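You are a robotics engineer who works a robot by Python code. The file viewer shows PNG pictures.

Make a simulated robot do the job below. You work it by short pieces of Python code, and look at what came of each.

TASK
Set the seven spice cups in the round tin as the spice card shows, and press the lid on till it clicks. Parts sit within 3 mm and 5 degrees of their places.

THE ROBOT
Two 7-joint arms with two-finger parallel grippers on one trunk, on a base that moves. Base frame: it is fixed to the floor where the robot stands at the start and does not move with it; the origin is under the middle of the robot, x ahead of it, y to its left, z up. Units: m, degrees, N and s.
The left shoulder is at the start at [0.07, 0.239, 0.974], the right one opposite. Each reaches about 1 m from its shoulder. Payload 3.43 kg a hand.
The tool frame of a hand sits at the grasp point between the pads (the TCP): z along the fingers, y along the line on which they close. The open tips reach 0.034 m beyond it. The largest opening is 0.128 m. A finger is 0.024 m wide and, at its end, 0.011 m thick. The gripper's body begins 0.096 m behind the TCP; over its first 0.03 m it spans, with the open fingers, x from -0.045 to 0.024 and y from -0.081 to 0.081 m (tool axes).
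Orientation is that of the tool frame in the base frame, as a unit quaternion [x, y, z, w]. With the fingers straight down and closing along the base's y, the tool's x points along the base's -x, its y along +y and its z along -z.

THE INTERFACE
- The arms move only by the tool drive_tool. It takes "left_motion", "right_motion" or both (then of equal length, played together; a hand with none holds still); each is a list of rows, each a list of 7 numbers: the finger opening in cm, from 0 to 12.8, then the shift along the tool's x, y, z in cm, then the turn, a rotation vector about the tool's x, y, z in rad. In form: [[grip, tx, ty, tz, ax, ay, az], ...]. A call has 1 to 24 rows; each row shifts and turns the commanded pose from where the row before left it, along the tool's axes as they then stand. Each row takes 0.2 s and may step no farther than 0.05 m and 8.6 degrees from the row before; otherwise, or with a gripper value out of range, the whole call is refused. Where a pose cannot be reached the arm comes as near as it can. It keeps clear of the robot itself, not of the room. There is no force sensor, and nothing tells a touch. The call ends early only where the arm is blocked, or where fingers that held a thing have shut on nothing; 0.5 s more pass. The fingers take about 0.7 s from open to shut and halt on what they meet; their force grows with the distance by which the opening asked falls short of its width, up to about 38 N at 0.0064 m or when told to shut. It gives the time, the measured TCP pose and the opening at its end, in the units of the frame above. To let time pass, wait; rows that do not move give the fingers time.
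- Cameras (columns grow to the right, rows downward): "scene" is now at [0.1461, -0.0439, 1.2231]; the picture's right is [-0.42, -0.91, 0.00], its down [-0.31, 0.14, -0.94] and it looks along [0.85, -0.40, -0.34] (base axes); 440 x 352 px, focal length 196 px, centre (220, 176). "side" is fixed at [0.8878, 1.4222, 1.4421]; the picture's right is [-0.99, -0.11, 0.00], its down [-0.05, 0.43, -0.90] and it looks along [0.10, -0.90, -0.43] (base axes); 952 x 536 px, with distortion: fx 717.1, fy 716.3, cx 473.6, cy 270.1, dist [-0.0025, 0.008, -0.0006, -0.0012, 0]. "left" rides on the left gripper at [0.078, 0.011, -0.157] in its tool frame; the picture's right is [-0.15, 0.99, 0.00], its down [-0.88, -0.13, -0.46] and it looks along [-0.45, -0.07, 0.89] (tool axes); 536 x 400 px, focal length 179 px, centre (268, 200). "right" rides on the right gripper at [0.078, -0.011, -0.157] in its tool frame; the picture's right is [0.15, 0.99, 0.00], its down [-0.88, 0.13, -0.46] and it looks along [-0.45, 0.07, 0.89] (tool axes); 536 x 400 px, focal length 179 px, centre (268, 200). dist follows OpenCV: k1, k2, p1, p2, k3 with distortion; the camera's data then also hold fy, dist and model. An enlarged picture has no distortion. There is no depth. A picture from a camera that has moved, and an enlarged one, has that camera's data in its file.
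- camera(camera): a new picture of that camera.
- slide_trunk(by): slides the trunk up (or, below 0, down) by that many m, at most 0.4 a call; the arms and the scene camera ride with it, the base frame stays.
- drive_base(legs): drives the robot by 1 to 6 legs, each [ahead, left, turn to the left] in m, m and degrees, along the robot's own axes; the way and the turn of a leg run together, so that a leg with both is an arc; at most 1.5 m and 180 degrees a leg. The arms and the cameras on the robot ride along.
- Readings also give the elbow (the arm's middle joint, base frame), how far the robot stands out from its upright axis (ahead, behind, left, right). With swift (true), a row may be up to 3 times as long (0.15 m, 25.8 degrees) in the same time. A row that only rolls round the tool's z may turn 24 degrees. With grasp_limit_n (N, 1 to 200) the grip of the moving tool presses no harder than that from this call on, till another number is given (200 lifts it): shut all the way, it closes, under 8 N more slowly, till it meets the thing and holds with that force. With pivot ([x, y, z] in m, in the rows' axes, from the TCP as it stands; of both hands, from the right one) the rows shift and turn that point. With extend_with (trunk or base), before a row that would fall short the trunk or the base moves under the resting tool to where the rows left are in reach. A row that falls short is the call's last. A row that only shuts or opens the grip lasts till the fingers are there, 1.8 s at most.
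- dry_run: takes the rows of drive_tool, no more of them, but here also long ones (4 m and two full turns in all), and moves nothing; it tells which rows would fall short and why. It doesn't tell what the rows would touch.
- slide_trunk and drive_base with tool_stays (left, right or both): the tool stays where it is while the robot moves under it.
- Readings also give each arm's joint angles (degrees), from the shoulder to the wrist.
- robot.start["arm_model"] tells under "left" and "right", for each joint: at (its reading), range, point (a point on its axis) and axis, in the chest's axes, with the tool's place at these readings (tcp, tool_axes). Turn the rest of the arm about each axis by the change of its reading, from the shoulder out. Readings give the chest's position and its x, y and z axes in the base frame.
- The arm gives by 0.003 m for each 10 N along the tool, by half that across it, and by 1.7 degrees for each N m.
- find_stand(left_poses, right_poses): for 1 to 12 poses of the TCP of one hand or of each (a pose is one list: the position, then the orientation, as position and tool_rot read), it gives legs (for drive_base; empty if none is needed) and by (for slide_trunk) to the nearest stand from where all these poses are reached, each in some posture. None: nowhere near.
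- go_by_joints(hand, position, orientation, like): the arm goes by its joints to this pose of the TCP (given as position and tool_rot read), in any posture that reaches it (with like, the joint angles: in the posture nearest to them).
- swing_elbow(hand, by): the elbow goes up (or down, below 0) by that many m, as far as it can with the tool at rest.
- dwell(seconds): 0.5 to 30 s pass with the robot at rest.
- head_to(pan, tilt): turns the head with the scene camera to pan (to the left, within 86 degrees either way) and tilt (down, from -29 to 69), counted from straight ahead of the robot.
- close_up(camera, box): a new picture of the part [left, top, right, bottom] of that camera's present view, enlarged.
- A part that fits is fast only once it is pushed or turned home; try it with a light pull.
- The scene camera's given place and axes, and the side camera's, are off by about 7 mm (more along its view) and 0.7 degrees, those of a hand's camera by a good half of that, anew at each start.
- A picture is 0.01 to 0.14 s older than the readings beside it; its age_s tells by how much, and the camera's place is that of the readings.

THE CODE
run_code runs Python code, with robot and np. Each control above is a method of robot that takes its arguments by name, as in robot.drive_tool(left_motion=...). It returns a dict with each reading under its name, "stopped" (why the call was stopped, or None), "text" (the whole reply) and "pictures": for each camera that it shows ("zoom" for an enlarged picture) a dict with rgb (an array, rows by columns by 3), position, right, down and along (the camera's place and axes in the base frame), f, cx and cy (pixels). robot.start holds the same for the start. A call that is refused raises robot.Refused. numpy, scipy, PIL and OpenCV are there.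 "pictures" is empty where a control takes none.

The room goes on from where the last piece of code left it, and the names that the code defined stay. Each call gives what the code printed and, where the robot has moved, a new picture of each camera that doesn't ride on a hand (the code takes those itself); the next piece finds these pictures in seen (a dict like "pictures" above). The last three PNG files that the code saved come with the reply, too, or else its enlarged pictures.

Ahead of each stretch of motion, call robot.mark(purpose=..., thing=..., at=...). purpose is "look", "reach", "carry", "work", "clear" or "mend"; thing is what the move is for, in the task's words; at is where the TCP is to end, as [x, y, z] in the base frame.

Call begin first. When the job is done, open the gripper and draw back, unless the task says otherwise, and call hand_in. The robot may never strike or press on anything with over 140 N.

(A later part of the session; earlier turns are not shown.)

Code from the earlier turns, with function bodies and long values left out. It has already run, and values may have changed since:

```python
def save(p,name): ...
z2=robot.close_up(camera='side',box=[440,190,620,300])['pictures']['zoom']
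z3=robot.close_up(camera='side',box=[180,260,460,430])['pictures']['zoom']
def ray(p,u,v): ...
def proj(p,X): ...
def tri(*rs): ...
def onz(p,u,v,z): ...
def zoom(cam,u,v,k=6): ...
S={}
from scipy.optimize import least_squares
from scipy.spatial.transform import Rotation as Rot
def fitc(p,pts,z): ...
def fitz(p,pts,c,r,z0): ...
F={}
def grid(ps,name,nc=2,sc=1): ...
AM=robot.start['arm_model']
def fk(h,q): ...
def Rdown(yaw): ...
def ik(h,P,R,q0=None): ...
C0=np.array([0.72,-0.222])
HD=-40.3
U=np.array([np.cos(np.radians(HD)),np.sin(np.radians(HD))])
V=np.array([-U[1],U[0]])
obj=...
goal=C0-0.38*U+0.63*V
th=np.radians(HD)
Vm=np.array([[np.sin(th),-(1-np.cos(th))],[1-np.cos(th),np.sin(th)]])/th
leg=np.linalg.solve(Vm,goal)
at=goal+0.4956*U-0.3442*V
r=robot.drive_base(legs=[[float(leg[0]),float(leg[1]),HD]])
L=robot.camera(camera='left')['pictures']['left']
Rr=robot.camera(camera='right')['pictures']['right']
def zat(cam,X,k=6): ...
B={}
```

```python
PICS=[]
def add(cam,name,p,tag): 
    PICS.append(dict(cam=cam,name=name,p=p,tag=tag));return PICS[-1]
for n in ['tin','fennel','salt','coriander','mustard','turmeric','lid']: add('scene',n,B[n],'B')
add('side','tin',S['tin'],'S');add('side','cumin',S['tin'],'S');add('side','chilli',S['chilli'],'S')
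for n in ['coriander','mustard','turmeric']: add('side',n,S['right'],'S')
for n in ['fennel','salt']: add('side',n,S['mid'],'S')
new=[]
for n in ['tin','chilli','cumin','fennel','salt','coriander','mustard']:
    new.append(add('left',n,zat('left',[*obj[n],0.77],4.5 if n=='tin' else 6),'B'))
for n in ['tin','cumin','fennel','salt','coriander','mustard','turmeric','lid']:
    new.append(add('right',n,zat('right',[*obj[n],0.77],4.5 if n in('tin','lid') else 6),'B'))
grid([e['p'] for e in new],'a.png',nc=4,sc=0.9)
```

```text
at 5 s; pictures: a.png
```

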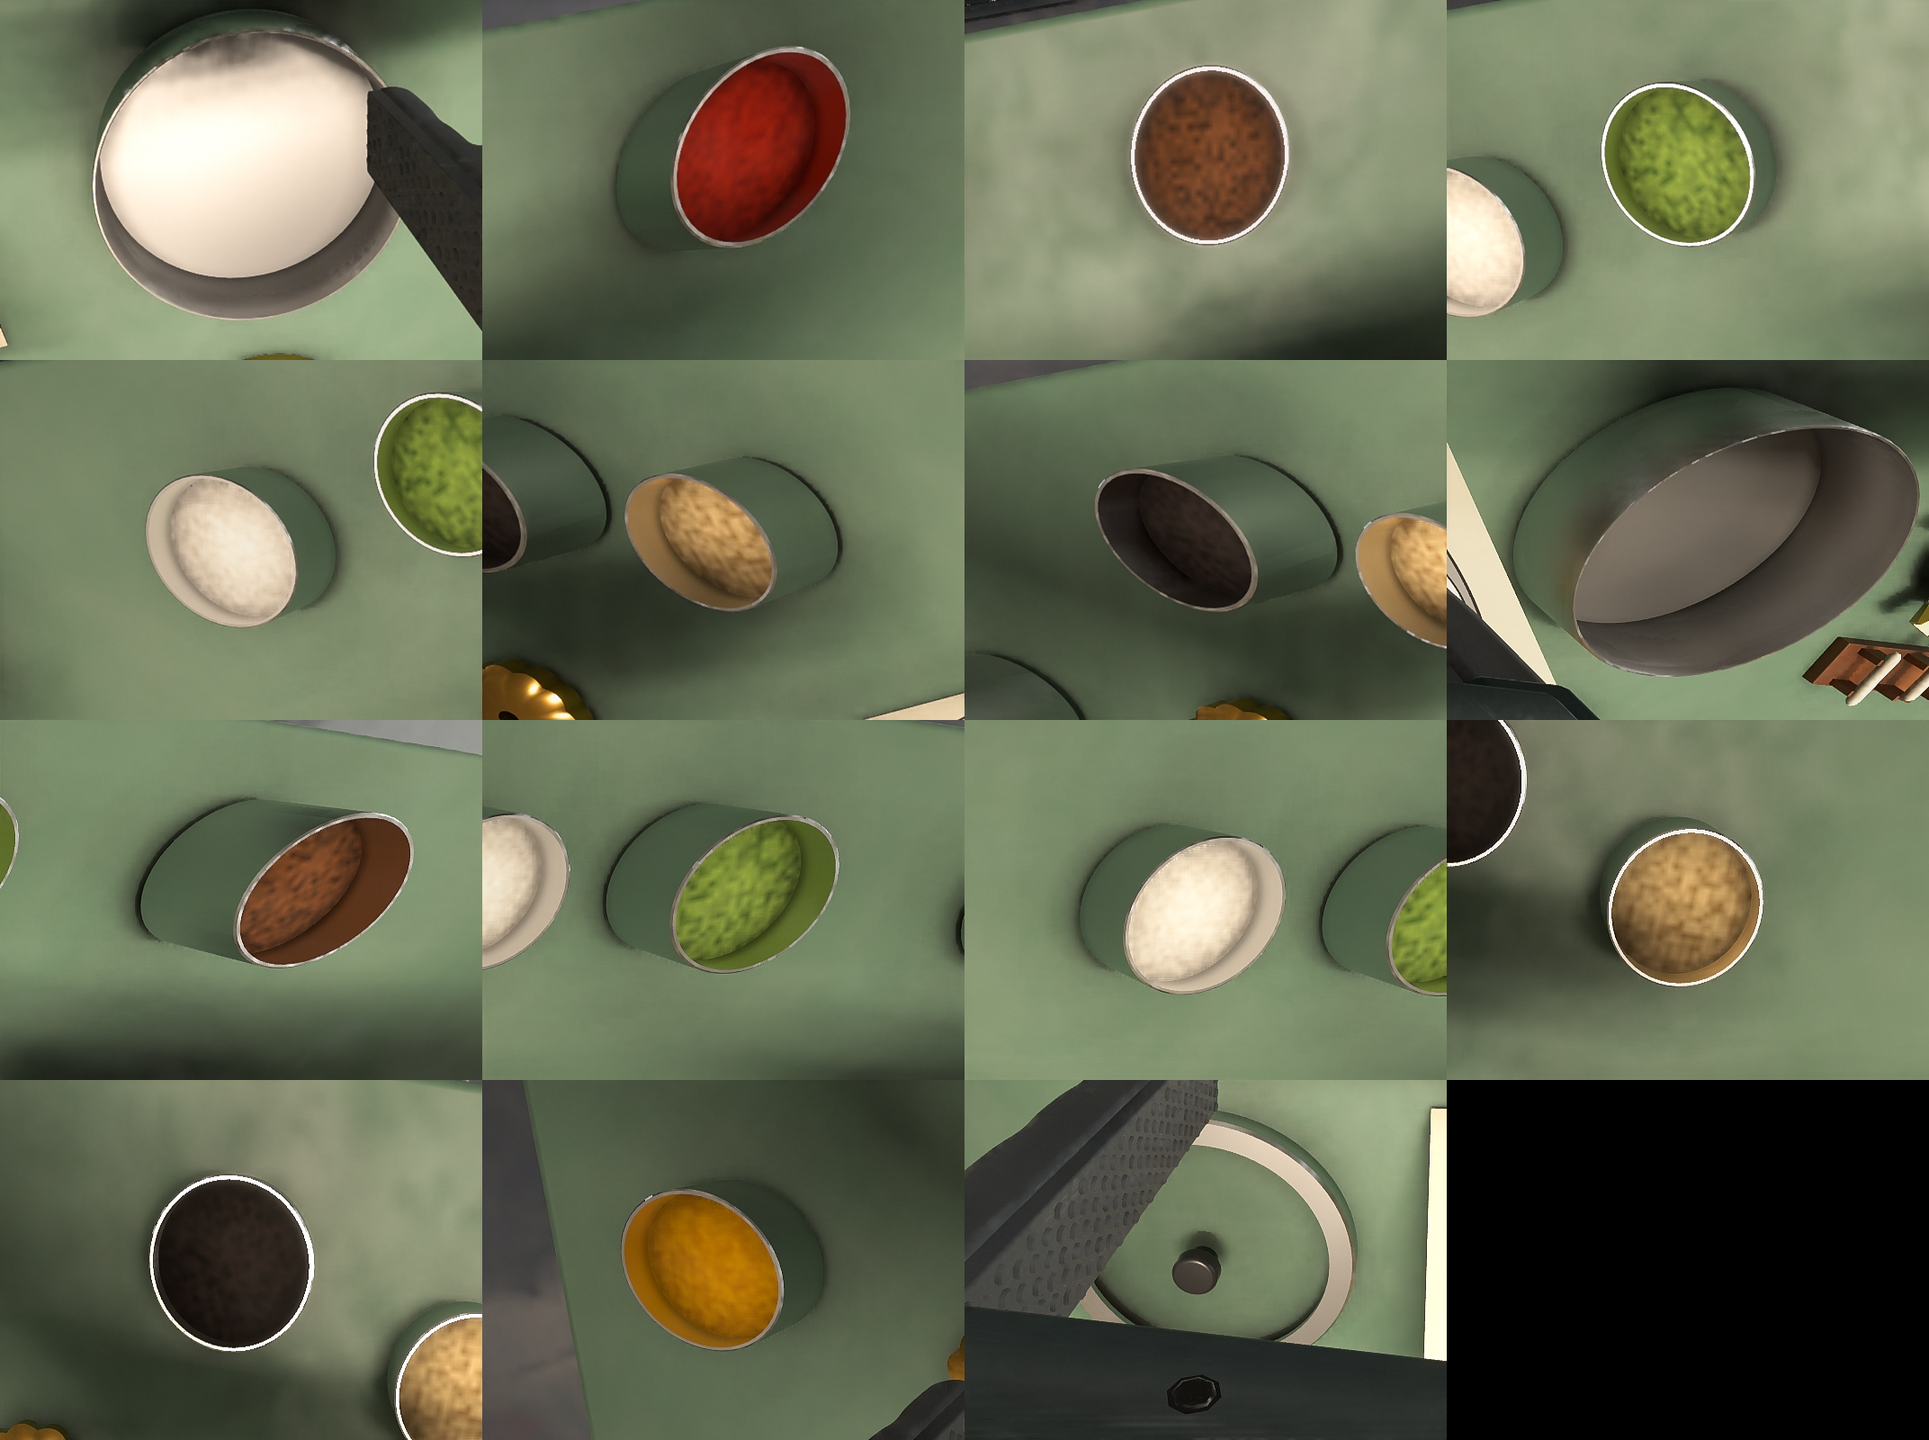

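```python
import cv2
from scipy import ndimage as ndi
CAL={c:np.zeros(6) for c in ['left','right','scene','side']}
def cor(p,cam,cal=None):
    c=CAL[cam] if cal is None else cal
    M=np.array([p['right'],p['down'],p['along']],float).T
    u,_,vt=np.linalg.svd(M);M=u@vt
    M2=M@Rot.from_rotvec(c[3:]).as_matrix()
    q=dict(p);q['position']=np.array(p['position'])+M@c[:3];q['right'],q['down'],q['along']=M2.T
    return q
def back(p,uv,z):
    uv=np.atleast_2d(uv).astype(float)
    d=p['along']+np.outer((uv[:,0]-p['cx'])/p['f'],p['right'])+np.outer((uv[:,1]-p['cy'])/p['f'],p['down'])
    return p['position']+d*((z-p['position'][2])/d[:,2])[:,None]
def feat(p):
    a=np.asarray(p['rgb']).astype(np.float32)+25
    return 3*(np.log(a[...,0])-np.log(a[...,1]))+np.log(a[...,0]+a[...,1])
def samp(I,p,X):
    sh=X.shape[:-1];uv=proj(p,X.reshape(-1,3))-0.5
    return ndi.map_coordinates(I,[uv[:,1],uv[:,0]],order=1,cval=np.nan).reshape(sh)
def ring(c,r,z,a): 
    r=np.asarray(r);x=c[0]+r*np.cos(a);y=c[1]+r*np.sin(a)
    return np.stack([x,y,np.full(x.shape,z)],-1)
def detect(p,c,r,z,search=0.02,dr=0.002,win=0.0012,I=None,mask=None,n=180,absg=False):
    I=feat(p) if I is None else I
    if mask is not None: I=np.where(mask,np.nan,I)
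    if search>0:
        s=0.0004;Hh=r+dr+search+0.003;g=np.arange(-int(Hh/s),int(Hh/s)+1)*s
        X=np.stack([*np.meshgrid(c[0]+g,c[1]+g),np.full((len(g),len(g)),z)],-1)
        J=ndi.gaussian_filter(samp(I,p,X),1.0);gy,gx=np.gradient(J);m=np.hypot(gx,gy)+0.04
        gx=np.nan_to_num(gx/m).astype(np.float32);gy=np.nan_to_num(gy/m).astype(np.float32)
        best=(-1e9,)
        for rr in np.arange(r-dr,r+dr+1e-9,s):
            k=int((r+dr)/s)+4;xx,yy=np.meshgrid(np.arange(-k,k+1)*s,np.arange(-k,k+1)*s);d=np.hypot(xx,yy)+1e-9
            w=np.exp(-((d-rr)/s)**2/2);w/=w.sum()
            sc=cv2.matchTemplate(gx,(-w*xx/d).astype(np.float32),cv2.TM_CCORR)+cv2.matchTemplate(gy,(-w*yy/d).astype(np.float32),cv2.TM_CCORR)
            i,j=np.unravel_index(sc.argmax(),sc.shape)
            if sc[i,j]>best[0]: best=(sc[i,j],c[0]+g[j+k],c[1]+g[i+k],rr)
        x=np.array(best[1:])
    else: x=np.array([c[0],c[1],r])
    a=np.linspace(0,2*np.pi,n,endpoint=False)
    for wn in (win,win*0.6):
        t=np.arange(-wn-0.0006,wn+0.0006,0.00005)
        J=samp(I,p,ring(x,x[2]+t[None,:],z,a[:,None]));G=-ndi.gaussian_filter1d(J,4,axis=1,order=1)
        if absg: G=np.abs(G)
        ok=~np.isnan(G).any(1);G=np.nan_to_num(G);G[:,np.abs(t)>wn]=-1
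        k=G.argmax(1);ok&=(G.max(1)>0.006)&(np.abs(t[k])<wn-0.0001)
        P=ring(x,x[2]+t[k],z,a)[ok]
        f=least_squares(lambda y:np.linalg.norm(P[:,:2]-y[:2],axis=1)-y[2],x,loss='cauchy',f_scale=0.0002,x_scale=0.001);x=f.x
    keep=np.abs(f.fun)<0.0006
    return x,proj(p,P[keep]),float(np.std(f.fun[keep]))
def draw(p,uvs,col=(255,0,255)):
    im=np.ascontiguousarray(p['rgb'] if isinstance(p,dict) else p).copy()
    for u,v in uvs:
        if 0<=u<im.shape[1] and 0<=v<im.shape[0]: im[int(v),int(u)]=col; im[max(int(v-0.5),0):int(v+0.5)+1,max(int(u-0.5),0):int(u+0.5)+1]=col
    return im
CUPS=['chilli','cumin','fennel','salt','coriander','mustard','turmeric']
ims=[]
for e in PICS:
    n=e['name']
    if n=='lid': continue
    r_,z_=(0.0916,0.783) if n=='tin' else (0.0288,0.77)
    x,uv,sdv=detect(cor(e['p'],e['cam']),obj[n],r_,z_,search=0.03,dr=0.004 if n=='tin' else 0.0008)
    e['uv']=uv;print(e['cam'],n,x,len(uv),round(sdv*1000,2))
    im=draw(e['p'],uv[::2])
    if e['cam']=='side':
        u0=int(np.clip(uv[:,0].mean()-268,0,952-536));v0=int(np.clip(uv[:,1].mean()-200,0,137));im=im[v0:v0+400,u0:u0+536]
    ims.append(im)
grid(ims[:14],'a.png',nc=4,sc=0.9);grid(ims[14:],'b.png',nc=4,sc=0.9)
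```

```text
scene tin [1.4123 0.2174 0.0928] 142 0.28
scene fennel [1.1616 0.19   0.0289] 158 0.14
scene salt [1.1089 0.1047 0.029 ] 156 0.14
scene coriander [ 1.015  -0.044   0.0298] 170 0.21
scene mustard [ 0.9293 -0.0977  0.0301] 163 0.26
scene turmeric [ 0.8611 -0.2651  0.0272] 51 0.27
side tin [1.4088 0.2359 0.0914] 108 0.25
side cumin [1.2486 0.3331 0.0287] 178 0.21
side chilli [1.4037 0.5183 0.0284] 143 0.21
side coriander [ 1.0165 -0.0075  0.0285] 179 0.21
side mustard [ 0.933  -0.0572  0.0289] 162 0.25
side turmeric [ 0.8656 -0.2295  0.0286] 141 0.28
side fennel [1.162  0.2136 0.0289] 141 0.24
side salt [1.1093 0.1329 0.0285] 176 0.24
left tin [1.4133 0.2348 0.0943] 146 0.21
left chilli [1.4079 0.5273 0.028 ] 180 0.1
left cumin [1.2484 0.3323 0.0293] 180 0.17
left fennel [1.1598 0.2074 0.0293] 164 0.16
left salt [1.106  0.1223 0.0291] 150 0.1
left coriander [ 1.012  -0.024   0.0294] 173 0.16
left mustard [ 0.9266 -0.0759  0.0295] 180 0.14
right tin [1.4284 0.2477 0.0956] 115 0.26
right cumin [1.2585 0.3416 0.0299] 180 0.25
right fennel [1.1697 0.2157 0.0298] 159 0.21
right salt [1.116  0.1301 0.0293] 151 0.18
right coriander [ 1.0211 -0.0186  0.0293] 177 0.19
right mustard [ 0.935  -0.0712  0.0292] 179 0.2
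right turmeric [ 0.8664 -0.2529  0.0295] 179 0.17
at 5 s; pictures: a.png, b.png
```

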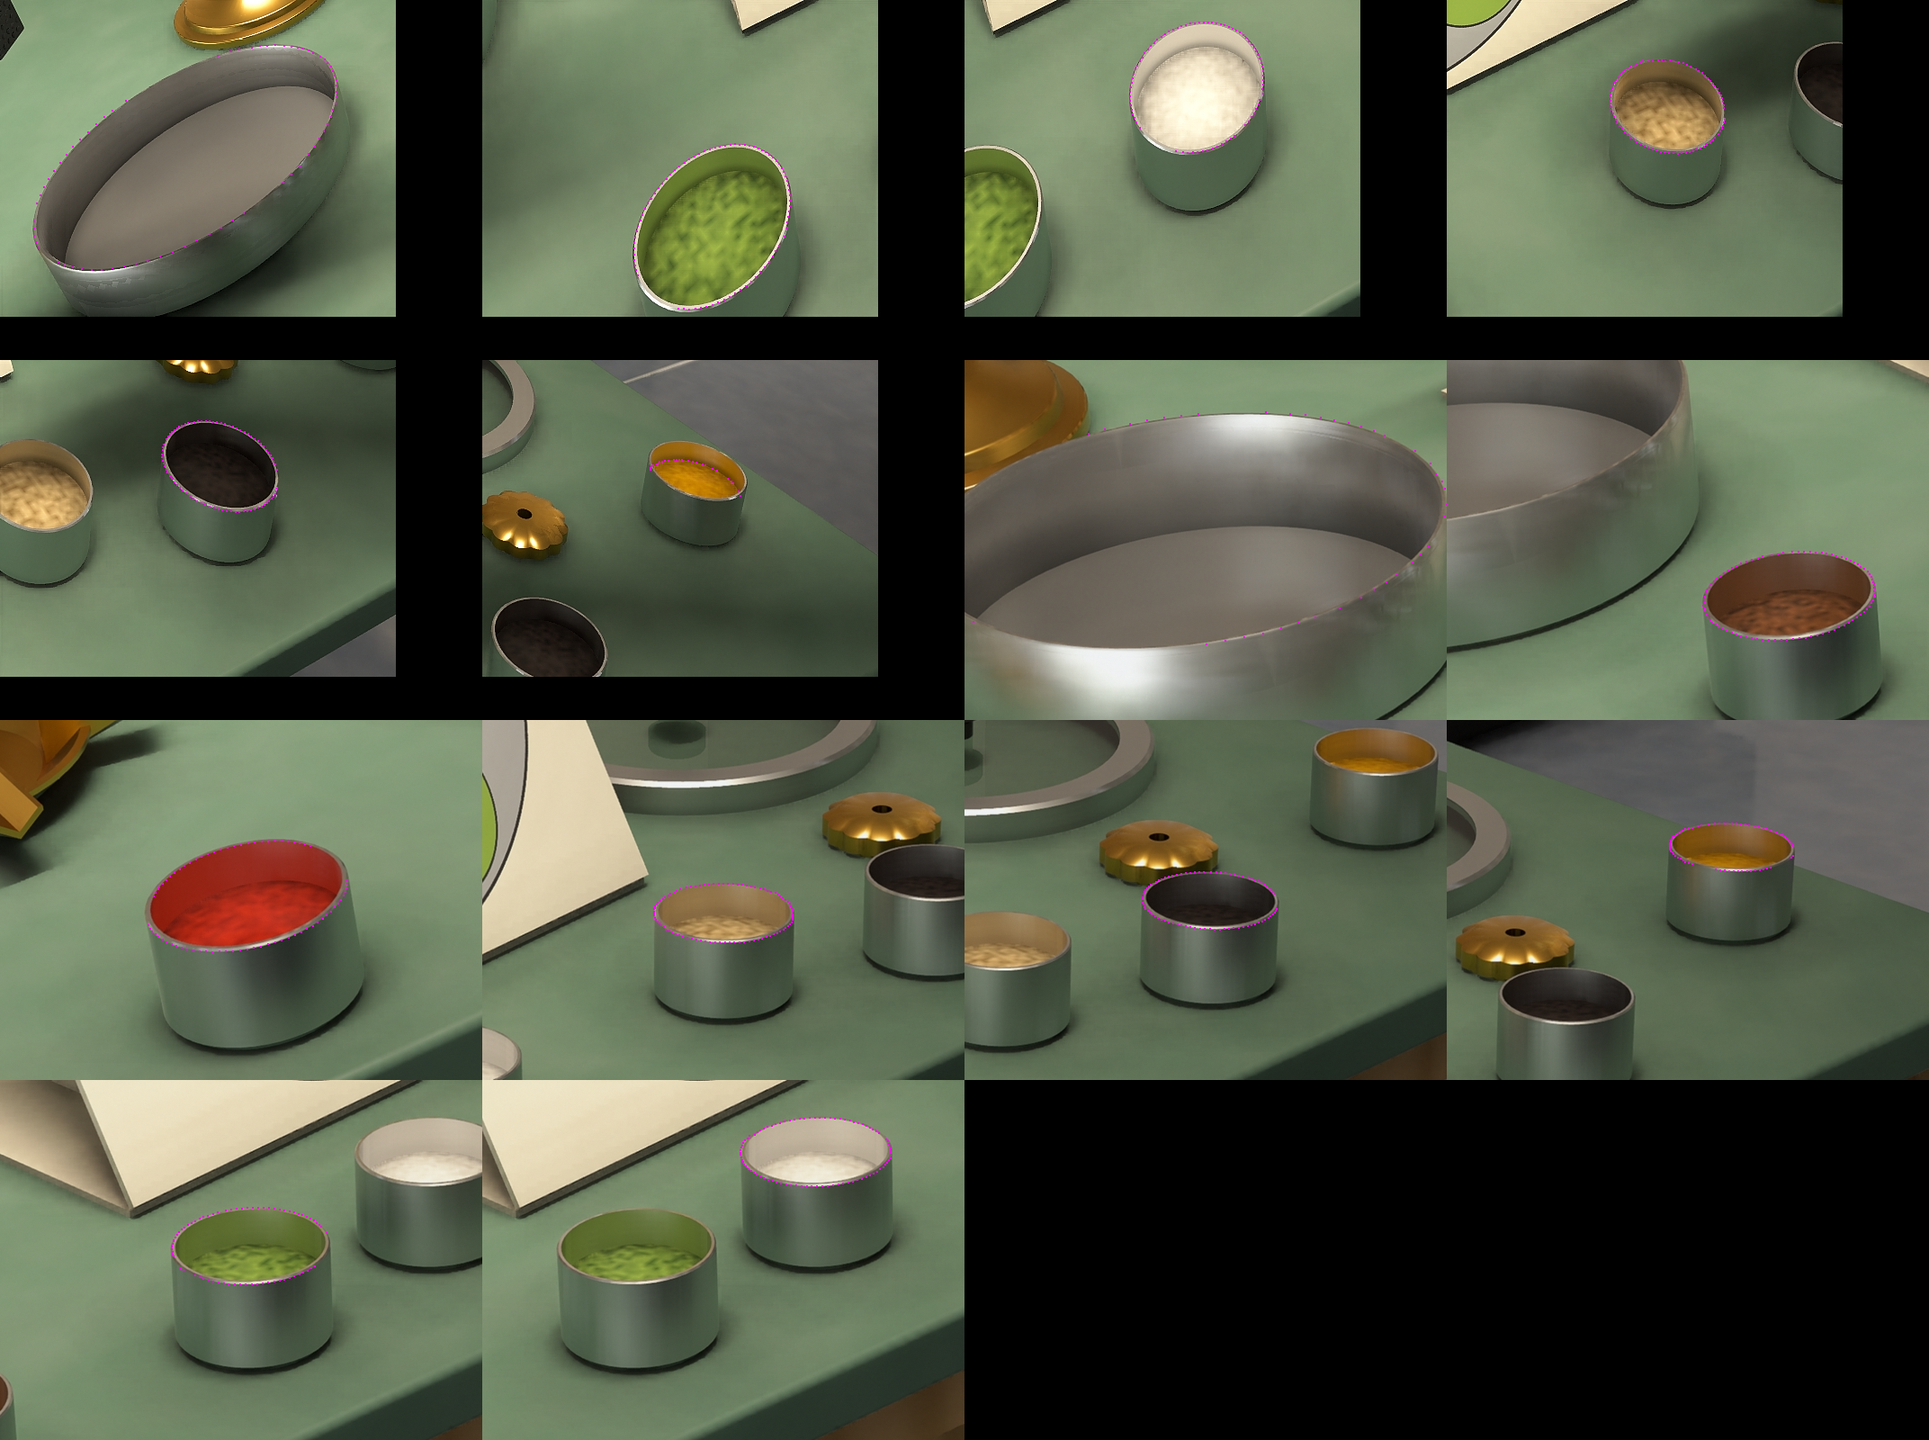

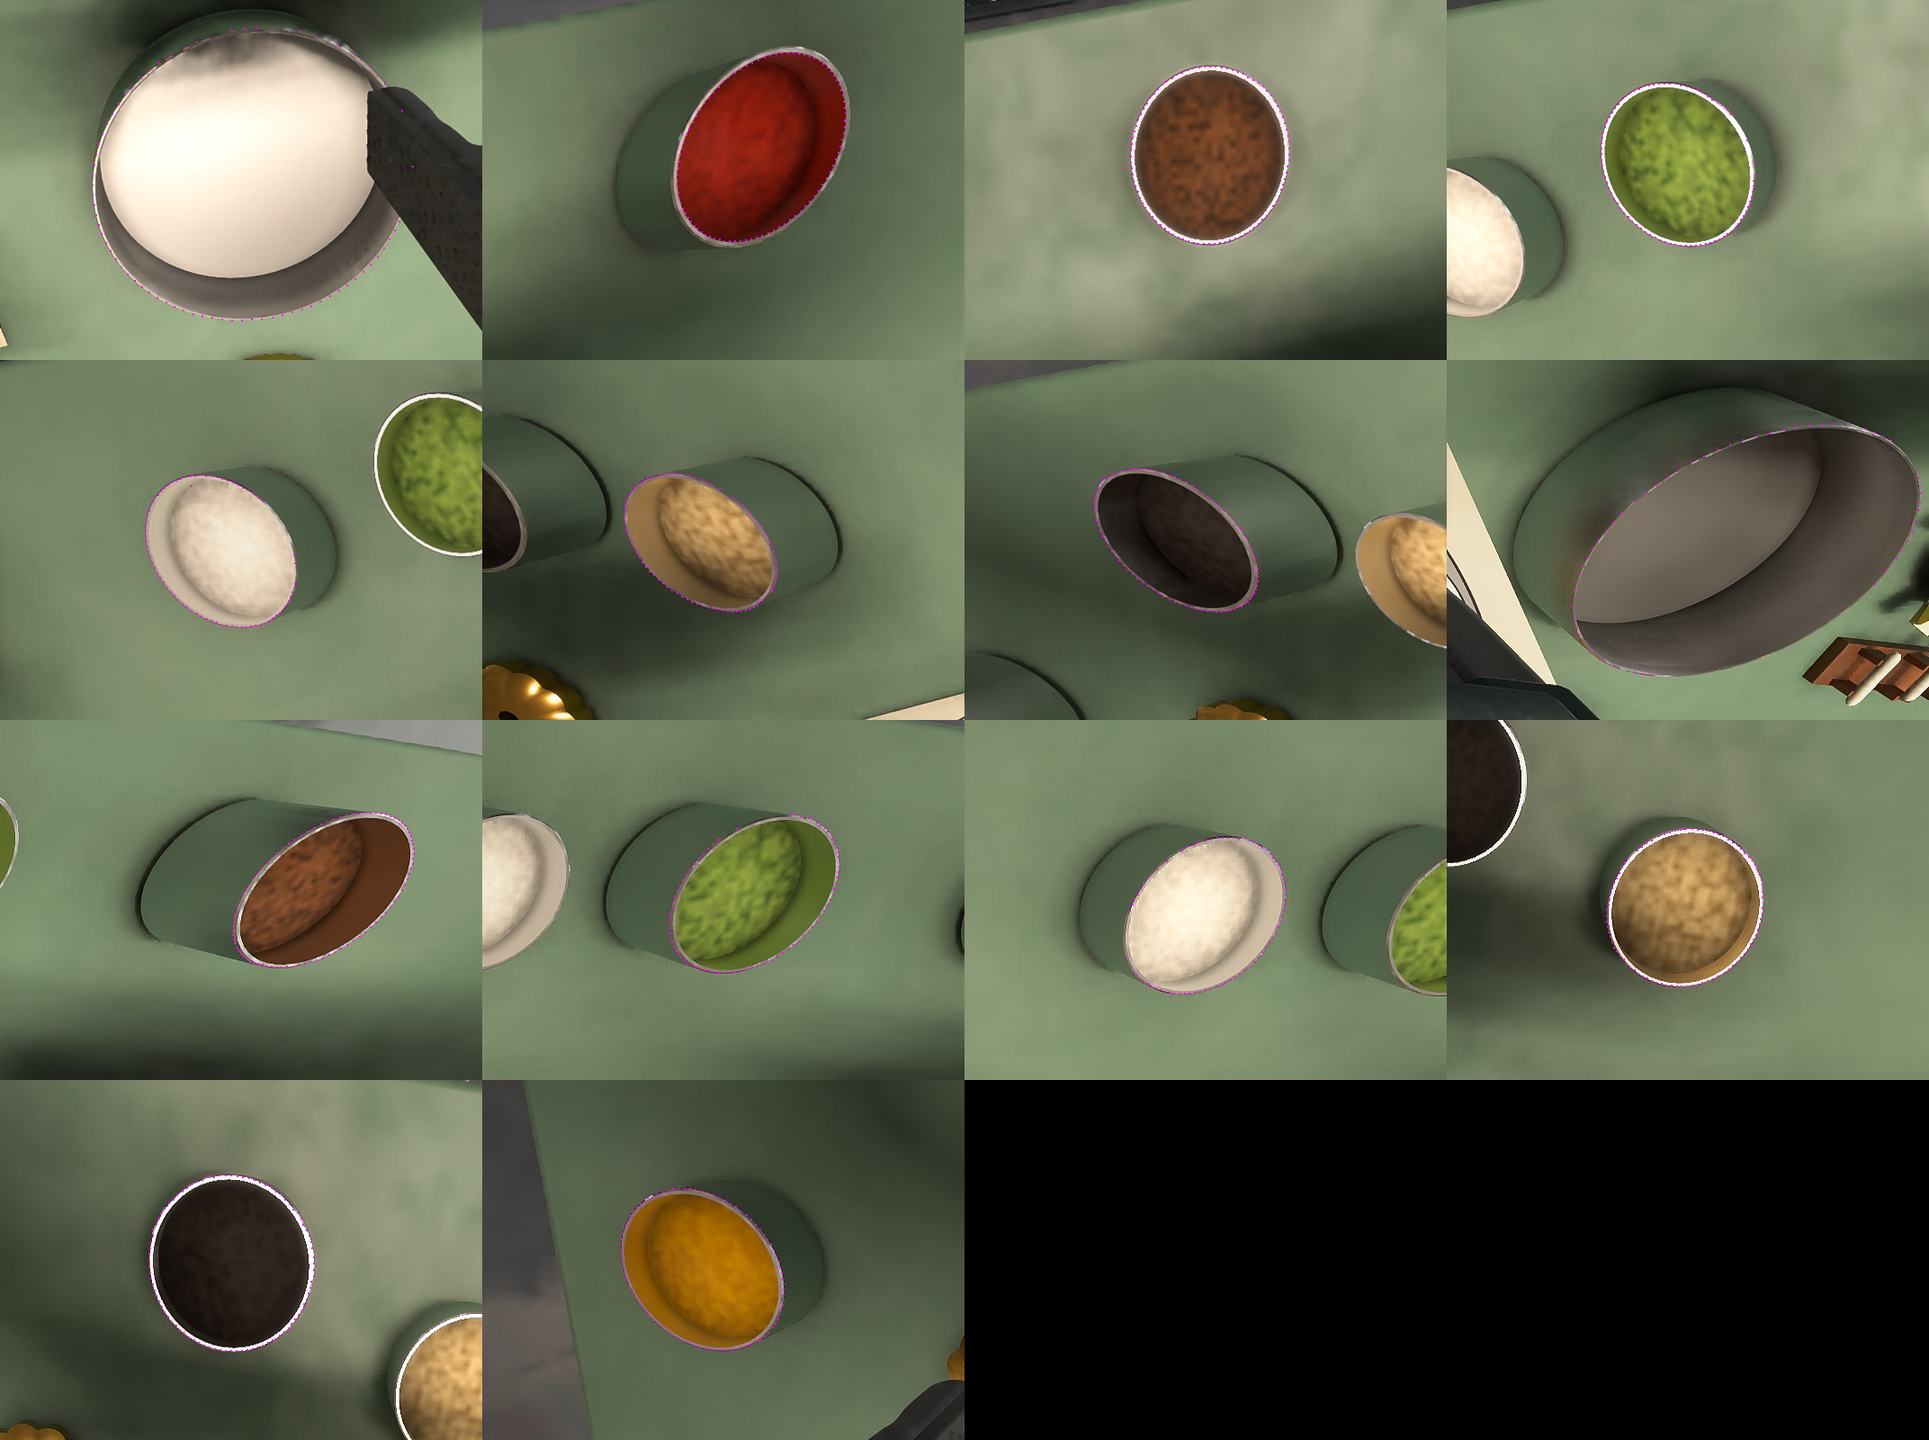

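```python
robot.mark(purpose='look',thing='round tin and spice cups',at=r['right_position'])
r=robot.head_to(pan=0,tilt=48);print(r['text'])
def feat(p):
    a=np.asarray(p['rgb']).astype(np.float32)+25
    return 3*np.minimum(np.log(a[...,0])-np.log(a[...,1]),0.08)+np.log(a[...,0]+a[...,1])
new=[add('scene',n,zat('scene',[*obj[n],0.77],5 if n=='tin' else 6),'C') for n in CUPS+['tin','lid']]
ims=[]
for e in PICS:
    n=e['name']
    if n=='lid': continue
    r_,z_=(0.093,0.783) if n=='tin' else (0.029,0.77)
    try:
        pc=cor(e['p'],e['cam'])
        x,uv,sdv=detect(pc,obj[n],r_,z_,search=0.05,dr=0.004 if n=='tin' else 0.0012)
    except Exception as ex: print('fail',e['cam'],n);e['uv']=None;continue
    e['uv']=uv;e['c']=proj(pc,[x[0],x[1],z_])[0];print(e['cam'],e['tag'],n,x,len(uv),round(sdv*1000,2))
    if e['tag']=='C': ims.append(draw(e['p'],uv[::2]))
grid(ims+[new[-1]['p']],'a.png',nc=3)
```

```text
time_s: 6.3
left_position: [1.292, 0.2604, 1.0203]
left_tool_rot: [0.344, 0.939, 0.002, -0.001]
left_gripper_width: 0.1281
left_joint angles: [108.9, 27.1, -69.9, 102.1, 114.3, -113.2, 83.1]
left_elbow: [1.4321, 0.5281, 1.112]
right_position: [0.9889, -0.0744, 0.9846]
right_tool_rot: [0.345, 0.939, 0.001, 0.0]
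right_gripper_width: 0.1282
right_joint angles: [109.6, 57.1, -74.9, 109.5, -67.7, 115.2, -121.1]
right_elbow: [0.695, -0.1384, 1.07]
trunk travel left (down, up): [-0.454, 0.486]
robot x, y, heading: [0.8309, 0.5067, -40.3]
stands out: [0.557, 0.299, 0.483, 0.663]
chest position: [0.8356, 0.5038, 0.9743]
chest axes: [[0.7632, -0.6461, -0.0039], [0.6461, 0.7632, 0.0009], [0.0024, -0.0032, 1.0]]
head pan, tilt: [-0.1, 47.9]
scene B tin [1.4123 0.2174 0.0928] 141 0.28
scene B fennel [1.1616 0.19   0.0289] 158 0.14
scene B salt [1.1089 0.1047 0.029 ] 156 0.14
scene B coriander [ 1.015  -0.044   0.0298] 173 0.2
scene B mustard [ 0.9293 -0.0977  0.0301] 162 0.25
scene B turmeric [ 0.8596 -0.2855  0.0297] 127 0.27
side S tin [1.4087 0.2359 0.0914] 120 0.24
side S cumin [1.2486 0.333  0.0288] 175 0.21
side S chilli [1.404  0.518  0.0288] 180 0.21
side S coriander [ 1.0165 -0.0076  0.0286] 179 0.2
side S mustard [ 0.9331 -0.0572  0.0289] 162 0.25
side S turmeric [ 0.866  -0.2303  0.0285] 124 0.26
side S fennel [1.162  0.2136 0.0289] 146 0.23
side S salt [1.1093 0.1329 0.0285] 176 0.24
left B tin [1.4133 0.2348 0.0943] 146 0.21
left B chilli [1.4076 0.5269 0.03  ] 159 0.15
left B cumin [1.2484 0.3323 0.0293] 180 0.17
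left B fennel [1.1598 0.2074 0.0293] 164 0.16
left B salt [1.1059 0.1223 0.0291] 153 0.09
left B coriander [ 1.012  -0.024   0.0294] 172 0.15
left B mustard [ 0.9266 -0.0759  0.0295] 180 0.15
right B tin [1.4296 0.2475 0.0966] 99 0.28
right B cumin [1.2585 0.3416 0.0299] 180 0.25
right B fennel [1.1697 0.2157 0.0298] 159 0.21
right B salt [1.116  0.1301 0.0293] 150 0.18
right B coriander [ 1.0211 -0.0186  0.0293] 173 0.16
right B mustard [ 0.935  -0.0712  0.0292] 179 0.2
right B turmeric [ 0.8664 -0.2529  0.0295] 180 0.18
scene C chilli [1.4058 0.5084 0.0292] 180 0.22
scene C cumin [1.2537 0.3172 0.029 ] 145 0.22
scene C fennel [1.1677 0.1925 0.029 ] 151 0.18
scene C salt [1.1145 0.1079 0.0293] 151 0.26
scene C coriander [ 1.0213 -0.042   0.0299] 166 0.25
scene C mustard [ 0.9357 -0.0953  0.0301] 154 0.26
scene C turmeric [ 0.867  -0.2819  0.0305] 123 0.31
scene C tin [1.4213 0.2201 0.0939] 130 0.26
at 6 s; pictures: scene, side, a.png
```

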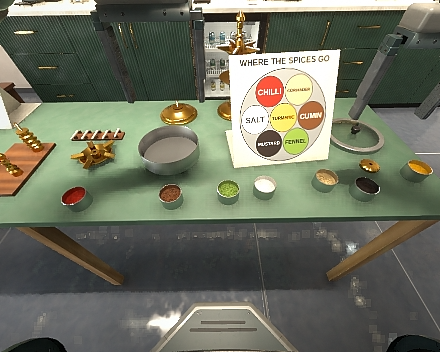

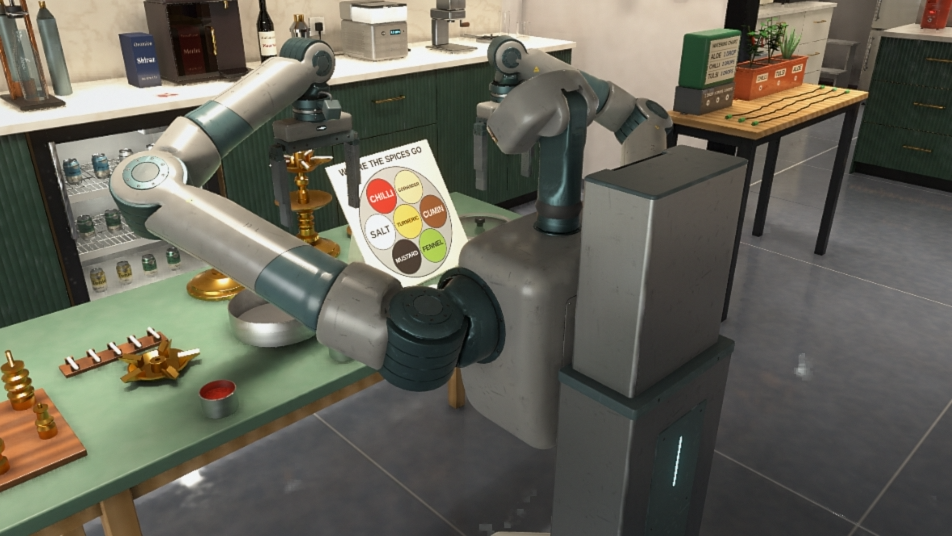

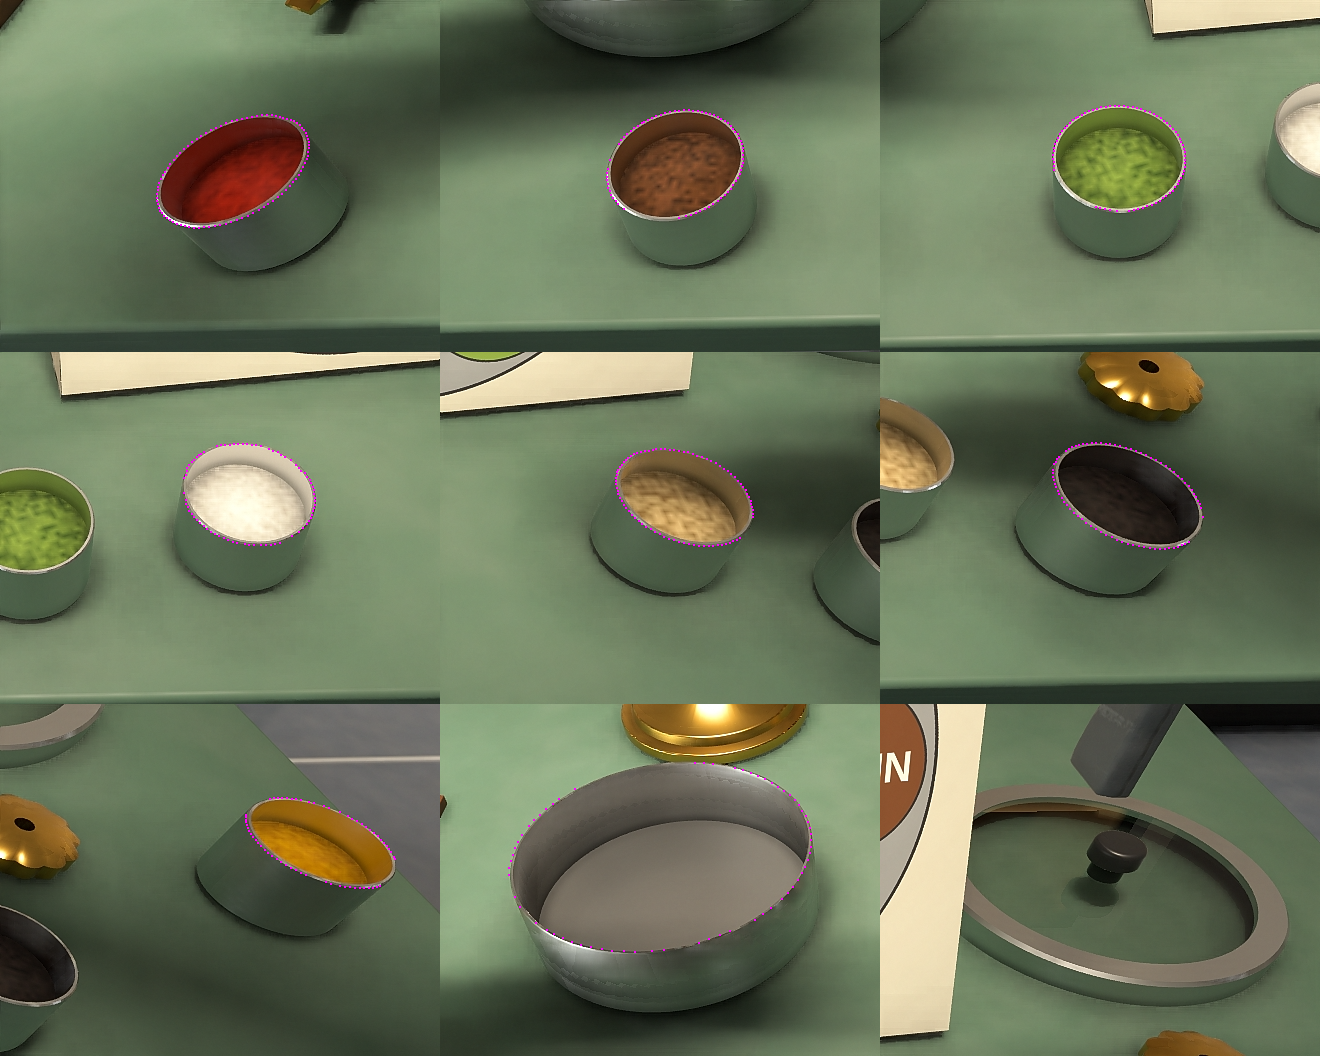

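```python
def meas(e,c=None,z=None,r_=None,search=0.03,**k):
    n=e['name'];pc=cor(e['p'],e['cam'])
    r0,z0=(RT,ZT) if n=='tin' else (RC,ZC)
    z=z0 if z is None else z;r_=r0 if r_ is None else r_
    x,uv,sdv=detect(pc,obj[n] if c is None else c,r_,z,search=search,dr=0.003 if n=='tin' else 0.0012,**k)
    e['uv']=uv;e['c']=proj(pc,[x[0],x[1],z])[0];print(e['cam'],e['tag'],n,x,len(uv),round(sdv*1000,2));return x
RT,ZT,RC,ZC=0.094,0.783,0.029,0.77
new=[]
for n in ['tin','chilli','cumin','fennel','salt','coriander','mustard']:
    new.append(add('left',n,zat('left',[*obj[n],0.77],4.5 if n=='tin' else 6),'C'))
for n in ['tin','cumin','fennel','salt','coriander','mustard','turmeric']:
    new.append(add('right',n,zat('right',[*obj[n],0.77],4.2 if n in('tin','lid') else 6),'C'))
for e in new: meas(e)
for e in PICS:
    if e['cam'] in('left','right') and e['name'] in('tin','cumin','mustard'):
        p=e['p'];print(e['cam'],e['tag'],e['name'],p['position'],p['along'],(e['c']-[p['cx'],p['cy']])/p['f'])
```

```text
left C tin [1.4112 0.2347 0.0939] 146 0.21
left C chilli [1.4051 0.5255 0.0298] 155 0.15
left C cumin [1.2469 0.3317 0.0292] 180 0.17
left C fennel [1.1587 0.2071 0.0292] 175 0.22
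left C salt [1.105  0.1221 0.029 ] 151 0.08
left C coriander [ 1.0113 -0.0242  0.0294] 178 0.19
left C mustard [ 0.926  -0.0763  0.0295] 180 0.13
right C tin [1.4293 0.2466 0.0964] 103 0.26
right C cumin [1.2586 0.3415 0.03  ] 178 0.24
right C fennel [1.1696 0.2155 0.0298] 154 0.2
right C salt [1.1159 0.1297 0.0293] 148 0.12
right C coriander [ 1.0208 -0.019   0.0293] 166 0.16
right C mustard [ 0.9347 -0.0717  0.0293] 180 0.2
right C turmeric [ 0.866  -0.2536  0.0295] 178 0.17
left B tin [1.2417 0.319  1.1764] [ 0.3009 -0.3398 -0.891 ] [ 0.1685 -0.0493]
left B cumin [1.2417 0.319  1.1764] [ 0.3009 -0.3398 -0.891 ] [ 0.0368 -0.5267]
left B mustard [1.2417 0.319  1.1764] [ 0.3009 -0.3398 -0.891 ] [-1.2403 -0.2629]
right B tin [ 0.9228 -0.0333  1.1422] [ 0.3863 -0.2392 -0.8908] [1.1274 0.1962]
right B cumin [ 0.9228 -0.0333  1.1422] [ 0.3863 -0.2392 -0.8908] [ 1.3331 -0.2464]
right B mustard [ 0.9228 -0.0333  1.1422] [ 0.3863 -0.2392 -0.8908] [-0.0753 -0.4113]
left C tin [1.2394 0.3182 1.1752] [ 0.301  -0.3399 -0.891 ] [ 0.1706 -0.0489]
left C cumin [1.2394 0.3182 1.1752] [ 0.301  -0.3399 -0.891 ] [ 0.0397 -0.5255]
left C mustard [1.2394 0.3182 1.1752] [ 0.301  -0.3399 -0.891 ] [-1.2385 -0.2621]
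right C tin [ 0.9212 -0.0347  1.1424] [ 0.387  -0.2382 -0.8908] [1.1257 0.197 ]
right C cumin [ 0.9212 -0.0347  1.1424] [ 0.387  -0.2382 -0.8908] [ 1.3332 -0.2446]
right C mustard [ 0.9212 -0.0347  1.1424] [ 0.387  -0.2382 -0.8908] [-0.0726 -0.4094]
at 6 s; pictures: 111_zoom.png, 113_zoom.png, 115_zoom.png
```

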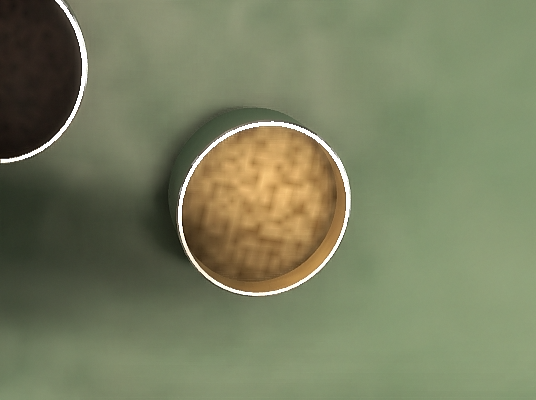

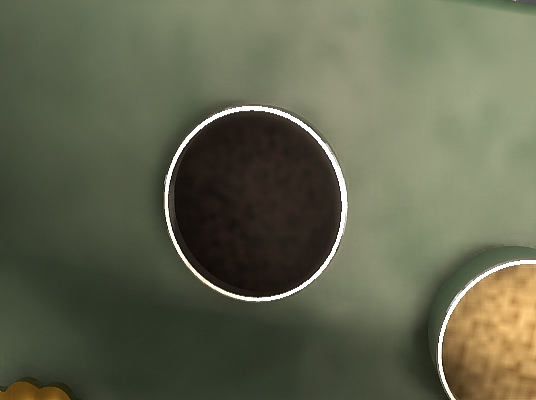

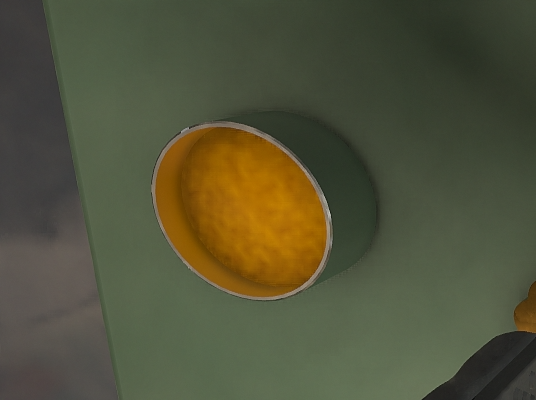

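```python
# nominal camera in tool frame, from the start
def Rq(q): return Rot.from_quat(q).as_matrix()
def nomcam(h):
    s=1 if h=='left' else -1
    al=np.array([-0.4498,-0.0664*s,0.8906]);al/=np.linalg.norm(al);ri=np.array([-0.146*s,0.9893,0]);ri-=al*(ri@al);ri/=np.linalg.norm(ri)
    return dict(position=np.array([0.078,0.0112*s,-0.1568]),right=ri,down=np.cross(al,ri),along=al)
def intool(p,h): q=dict(p);q.update(nomcam(h));return q
FP=[('left',F['l1'],(397,41),(0.012,-0.064,0.034)),('left',F['l1'],(425,129),(-0.012,-0.064,0.034)),
    ('left',F['l2'],(127,59),(0.012,0.064,0.034)),('left',F['l2'],(126,159),(-0.012,0.064,0.034)),
    ('right',F['r1'],(413,61),(0.012,-0.064,0.034)),('right',F['r1'],(411,157),(-0.012,-0.064,0.034)),
    ('right',F['r2'],(140,43),(0.012,0.064,0.034)),('right',F['r2'],(111,137),(-0.012,0.064,0.034))]
for h,p,uv,X in FP: print(h,uv,proj(intool(p,h),X)[0])
def BA(verbose=True,use=lambda e:True):
    global RT,ZT,RC,ZC
    E=[e for e in PICS if e.get('uv') is not None and use(e)]
    names=sorted({e['name'] for e in E});views=sorted({(e['cam'],e['tag']) for e in E if e['cam']!='side'});cams=list(CAL)
    def un(x):
        cal={c:x[6*i:6*i+6] for i,c in enumerate(cams)};k=24
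        g=x[k:k+4];k+=4
        o={n:x[k+2*i:k+2*i+2] for i,n in enumerate(names)};k+=2*len(names)
        vw={v:x[k+6*i:k+6*i+6] for i,v in enumerate(views)}
        return cal,g,o,vw
    def f(x,rep=False):
        cal,g,o,vw=un(x);res=[]
        for c in cams: res+=list(cal[c]/([0.003]*3+[0.005]*3 if c in('left','right') else [0.005,0.005,0.009]+[0.009]*3))
        for v in views: res+=list(vw[v]/([0.0006]*3+[0.0015]*3))
        for h,p,uv,X in FP: res+=list((proj(cor(intool(p,h),h,cal[h]),X)[0]-uv)/2.5)
        for e in E:
            pc=cor(e['p'],e['cam'],cal[e['cam']]+vw.get((e['cam'],e['tag']),0))
            rr,z=(g[0],g[1]) if e['name']=='tin' else (g[2],g[3])
            c=back(pc,e['c'],z)[0,:2];d=c-o[e['name']]
            dist=np.linalg.norm(np.r_[c,z]-pc['position']);sg=(0.0001+0.0005*dist)*(2 if e['name']=='tin' else 1)
            dr=np.linalg.norm(back(pc,e['uv'][::4],z)[:,:2]-c,axis=1).mean()-rr
            res+=[d[0]/sg,d[1]/sg,dr/(sg*1.5)]
            if rep: print(e['cam'],e['tag'],e['name'],np.round(d*1000,2),round(dr*1000,2))
        return np.array(res)
    x0=np.r_[np.concatenate([CAL[c] for c in cams]),RT,ZT,RC,ZC,np.concatenate([obj[n] for n in names]),np.zeros(6*len(views))]
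    s=least_squares(f,x0,x_scale=0.001,loss='soft_l1',f_scale=2,max_nfev=15)
    cal,g,o,vw=un(s.x);sg=np.sqrt(np.diag(np.linalg.inv(s.jac.T@s.jac)));_,gs,os_,_=un(sg)
    CAL.update(cal);RT,ZT,RC,ZC=g
    for n in names: obj[n]=o[n]
    if verbose: f(s.x,True)
    print('cost',s.cost,'RT,ZT,RC,ZC',g,gs)
    for c in cams: print(c,CAL[c][:3]*1000,np.degrees(CAL[c][3:]))
    for n in names: print(n,o[n],os_[n])
    print('fingers',np.round([proj(cor(intool(p,h),h),X)[0]-uv for h,p,uv,X in FP],1).tolist())
    return vw
vw=BA()
```

```text
left (397, 41) [400.1735  42.7778]
left (425, 129) [428.8857 134.6304]
left (127, 59) [114.9565  63.3676]
left (126, 159) [115.3805 163.1367]
right (413, 61) [401.0435  63.3676]
right (411, 157) [400.6195 163.1367]
right (140, 43) [115.8265  42.7778]
right (111, 137) [ 87.1143 134.6304]
scene B tin [0.12 0.08] -0.27
scene B fennel [ 0.06 -0.02] -0.28
scene B salt [-0.02 -0.23] -0.33
scene B coriander [-0.24  0.25] 0.2
scene B mustard [-0.04  0.2 ] 0.26
scene B turmeric [ 0.21 -0.39] -0.32
side S tin [-0.56  0.64] 0.22
side S cumin [ 0.01 -0.01] 0.23
side S chilli [ 0.09 -0.38] 0.16
side S coriander [-0.03  0.36] 0.36
side S mustard [-0.14  0.06] 0.65
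side S turmeric [-0.04 -0.53] 0.28
side S fennel [ 0.13 -0.1 ] 0.46
side S salt [0.14 0.41] 0.14
left B tin [-0.2   0.15] -0.16
left B chilli [0.19 0.08] 0.27
left B cumin [0.07 0.05] -0.12
left B fennel [0.02 0.07] -0.11
left B salt [-0.13 -0.24] -0.22
left B coriander [0.01 0.  ] 0.22
left B mustard [0.01 0.03] 0.31
right B tin [ 0.57 -0.13] 0.65
right B cumin [-0.3  -0.12] 0.27
right B fennel [-0.17  0.06] 0.18
right B salt [0.21 0.12] -0.21
right B coriander [ 0.11 -0.08] -0.15
right B mustard [ 0.02 -0.01] -0.16
right B turmeric [-0.06  0.11] 0.08
scene C chilli [-0.21  0.12] 0.27
scene C cumin [ 0.27 -0.06] -0.16
scene C fennel [ 0.21 -0.35] -0.26
scene C salt [-0.25  0.42] -0.18
scene C coriander [-0.18  0.02] 0.23
scene C mustard [-0.03 -0.04] 0.31
scene C turmeric [0.13 0.  ] 0.38
scene C tin [ 0.13 -0.15] -0.34
left C tin [-0.36  0.17] -0.21
left C chilli [-0.06 -0.08] 0.25
left C cumin [0.01 0.  ] -0.14
left C fennel [0.03 0.08] -0.09
left C salt [-0.09 -0.19] -0.25
left C coriander [0.06 0.06] 0.18
left C mustard [0.08 0.04] 0.32
right C tin [ 0.38 -0.63] 0.63
right C cumin [-0.18  0.1 ] 0.28
right C fennel [-0.17  0.09] 0.2
right C salt [0.19 0.08] -0.23
right C coriander [ 0.06 -0.13] -0.16
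right C mustard [-0.02 -0.11] -0.11
right C turmeric [-0.07  0.08] 0.08
cost 26.47118948094223 RT,ZT,RC,ZC [0.0918 0.7896 0.0288 0.7747] [0.0005 0.0013 0.0001 0.001 ]
left [-0.0537 -0.7011  4.7843] [-0.3309 -0.183  -0.1513]
right [-3.2924  1.143   4.4901] [ 0.3644 -0.1794 -0.0214]
scene [-3.1916 -0.9915 -4.0772] [-0.8227 -0.313   0.4858]
side [ 2.8036 -0.3659 -4.7373] [ 0.3528 -0.0718 -0.2828]
chilli [1.403  0.5168] [0.0012 0.0012]
coriander [ 1.0172 -0.0225] [0.0007 0.0007]
cumin [1.2488 0.3276] [0.0008 0.0007]
fennel [1.1624 0.2054] [0.0007 0.0006]
mustard [ 0.9332 -0.0739] [0.0007 0.0008]
salt [1.1098 0.1221] [0.0007 0.0006]
tin [1.4093 0.233 ] [0.0011 0.0009]
turmeric [ 0.8658 -0.2519] [0.001  0.0012]
fingers [[-0.1, -2.9], [1.4, 3.0], [-0.8, -1.1], [-0.3, 1.3], [0.2, -0.8], [1.1, 5.4], [-0.2, -1.4], [-1.5, -1.2]]
at 6 s; pictures: none, as the robot has not moved
```

```python
St=cor(S['tin'],'side');Sc=cor(S['chilli'],'side');Sr=cor(S['right'],'side')
print('tin bottom',fitz(St,[(350,465),(500,444),(200,443)],obj['tin'],RT-0.001,0.73),'floor',fitz(St,[(470,184),(300,210),(600,203)],obj['tin'],RT-0.0016,0.73))
print('bottom',fitz(Sc,[(450,393),(520,380)],obj['chilli'],RC-0.001,0.73),'spice',fitz(Sc,[(490,205),(430,216)],obj['chilli'],RC-0.0015,0.75))
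print('bottom',fitz(Sr,[(317,472)],obj['coriander'],RC-0.001,0.73),'spice',fitz(Sr,[(317,355)],obj['coriander'],RC-0.0015,0.75))
print('turm spice',fitz(Sr,[(730,149)],obj['turmeric'],RC-0.0015,0.75))
a=onz(Sc,340,530,0.738);b=onz(Sc,950,252,0.738);z2c=cor(z2,'side');c=onz(z2c,390,533,0.738);d=onz(z2c,890,296,0.738)
print(a,b,c,d,[np.degrees(np.arctan2(*(a-k)[[1,0]]))-90 for k in (b,c,d)])
# card
cd=zoom('scene',285,110,2.6);cdc=cor(cd,'scene');grid([cd],'a.png',nc=1,sc=2.5)
ld=zat('right',[*obj['lid'],0.76],4.5);grid([ld],'b.png',nc=1,sc=2)
```

```text
tin bottom 0.7371316881909294 floor 0.7410974845044537
bottom 0.7386741798742059 spice 0.7613040307042948
bottom 0.7380682531952639 spice 0.7603584705015648
turm spice 0.7601407054422447
[1.4025 0.6009 0.738 ] [1.2889 0.4649 0.738 ] [0.9563 0.0719 0.738 ] [ 0.7233 -0.2168  0.738 ] [np.float64(-39.886795625606), np.float64(-40.15346016138218), np.float64(-39.71543266393041)]
at 6 s; pictures: a.png, b.png
```

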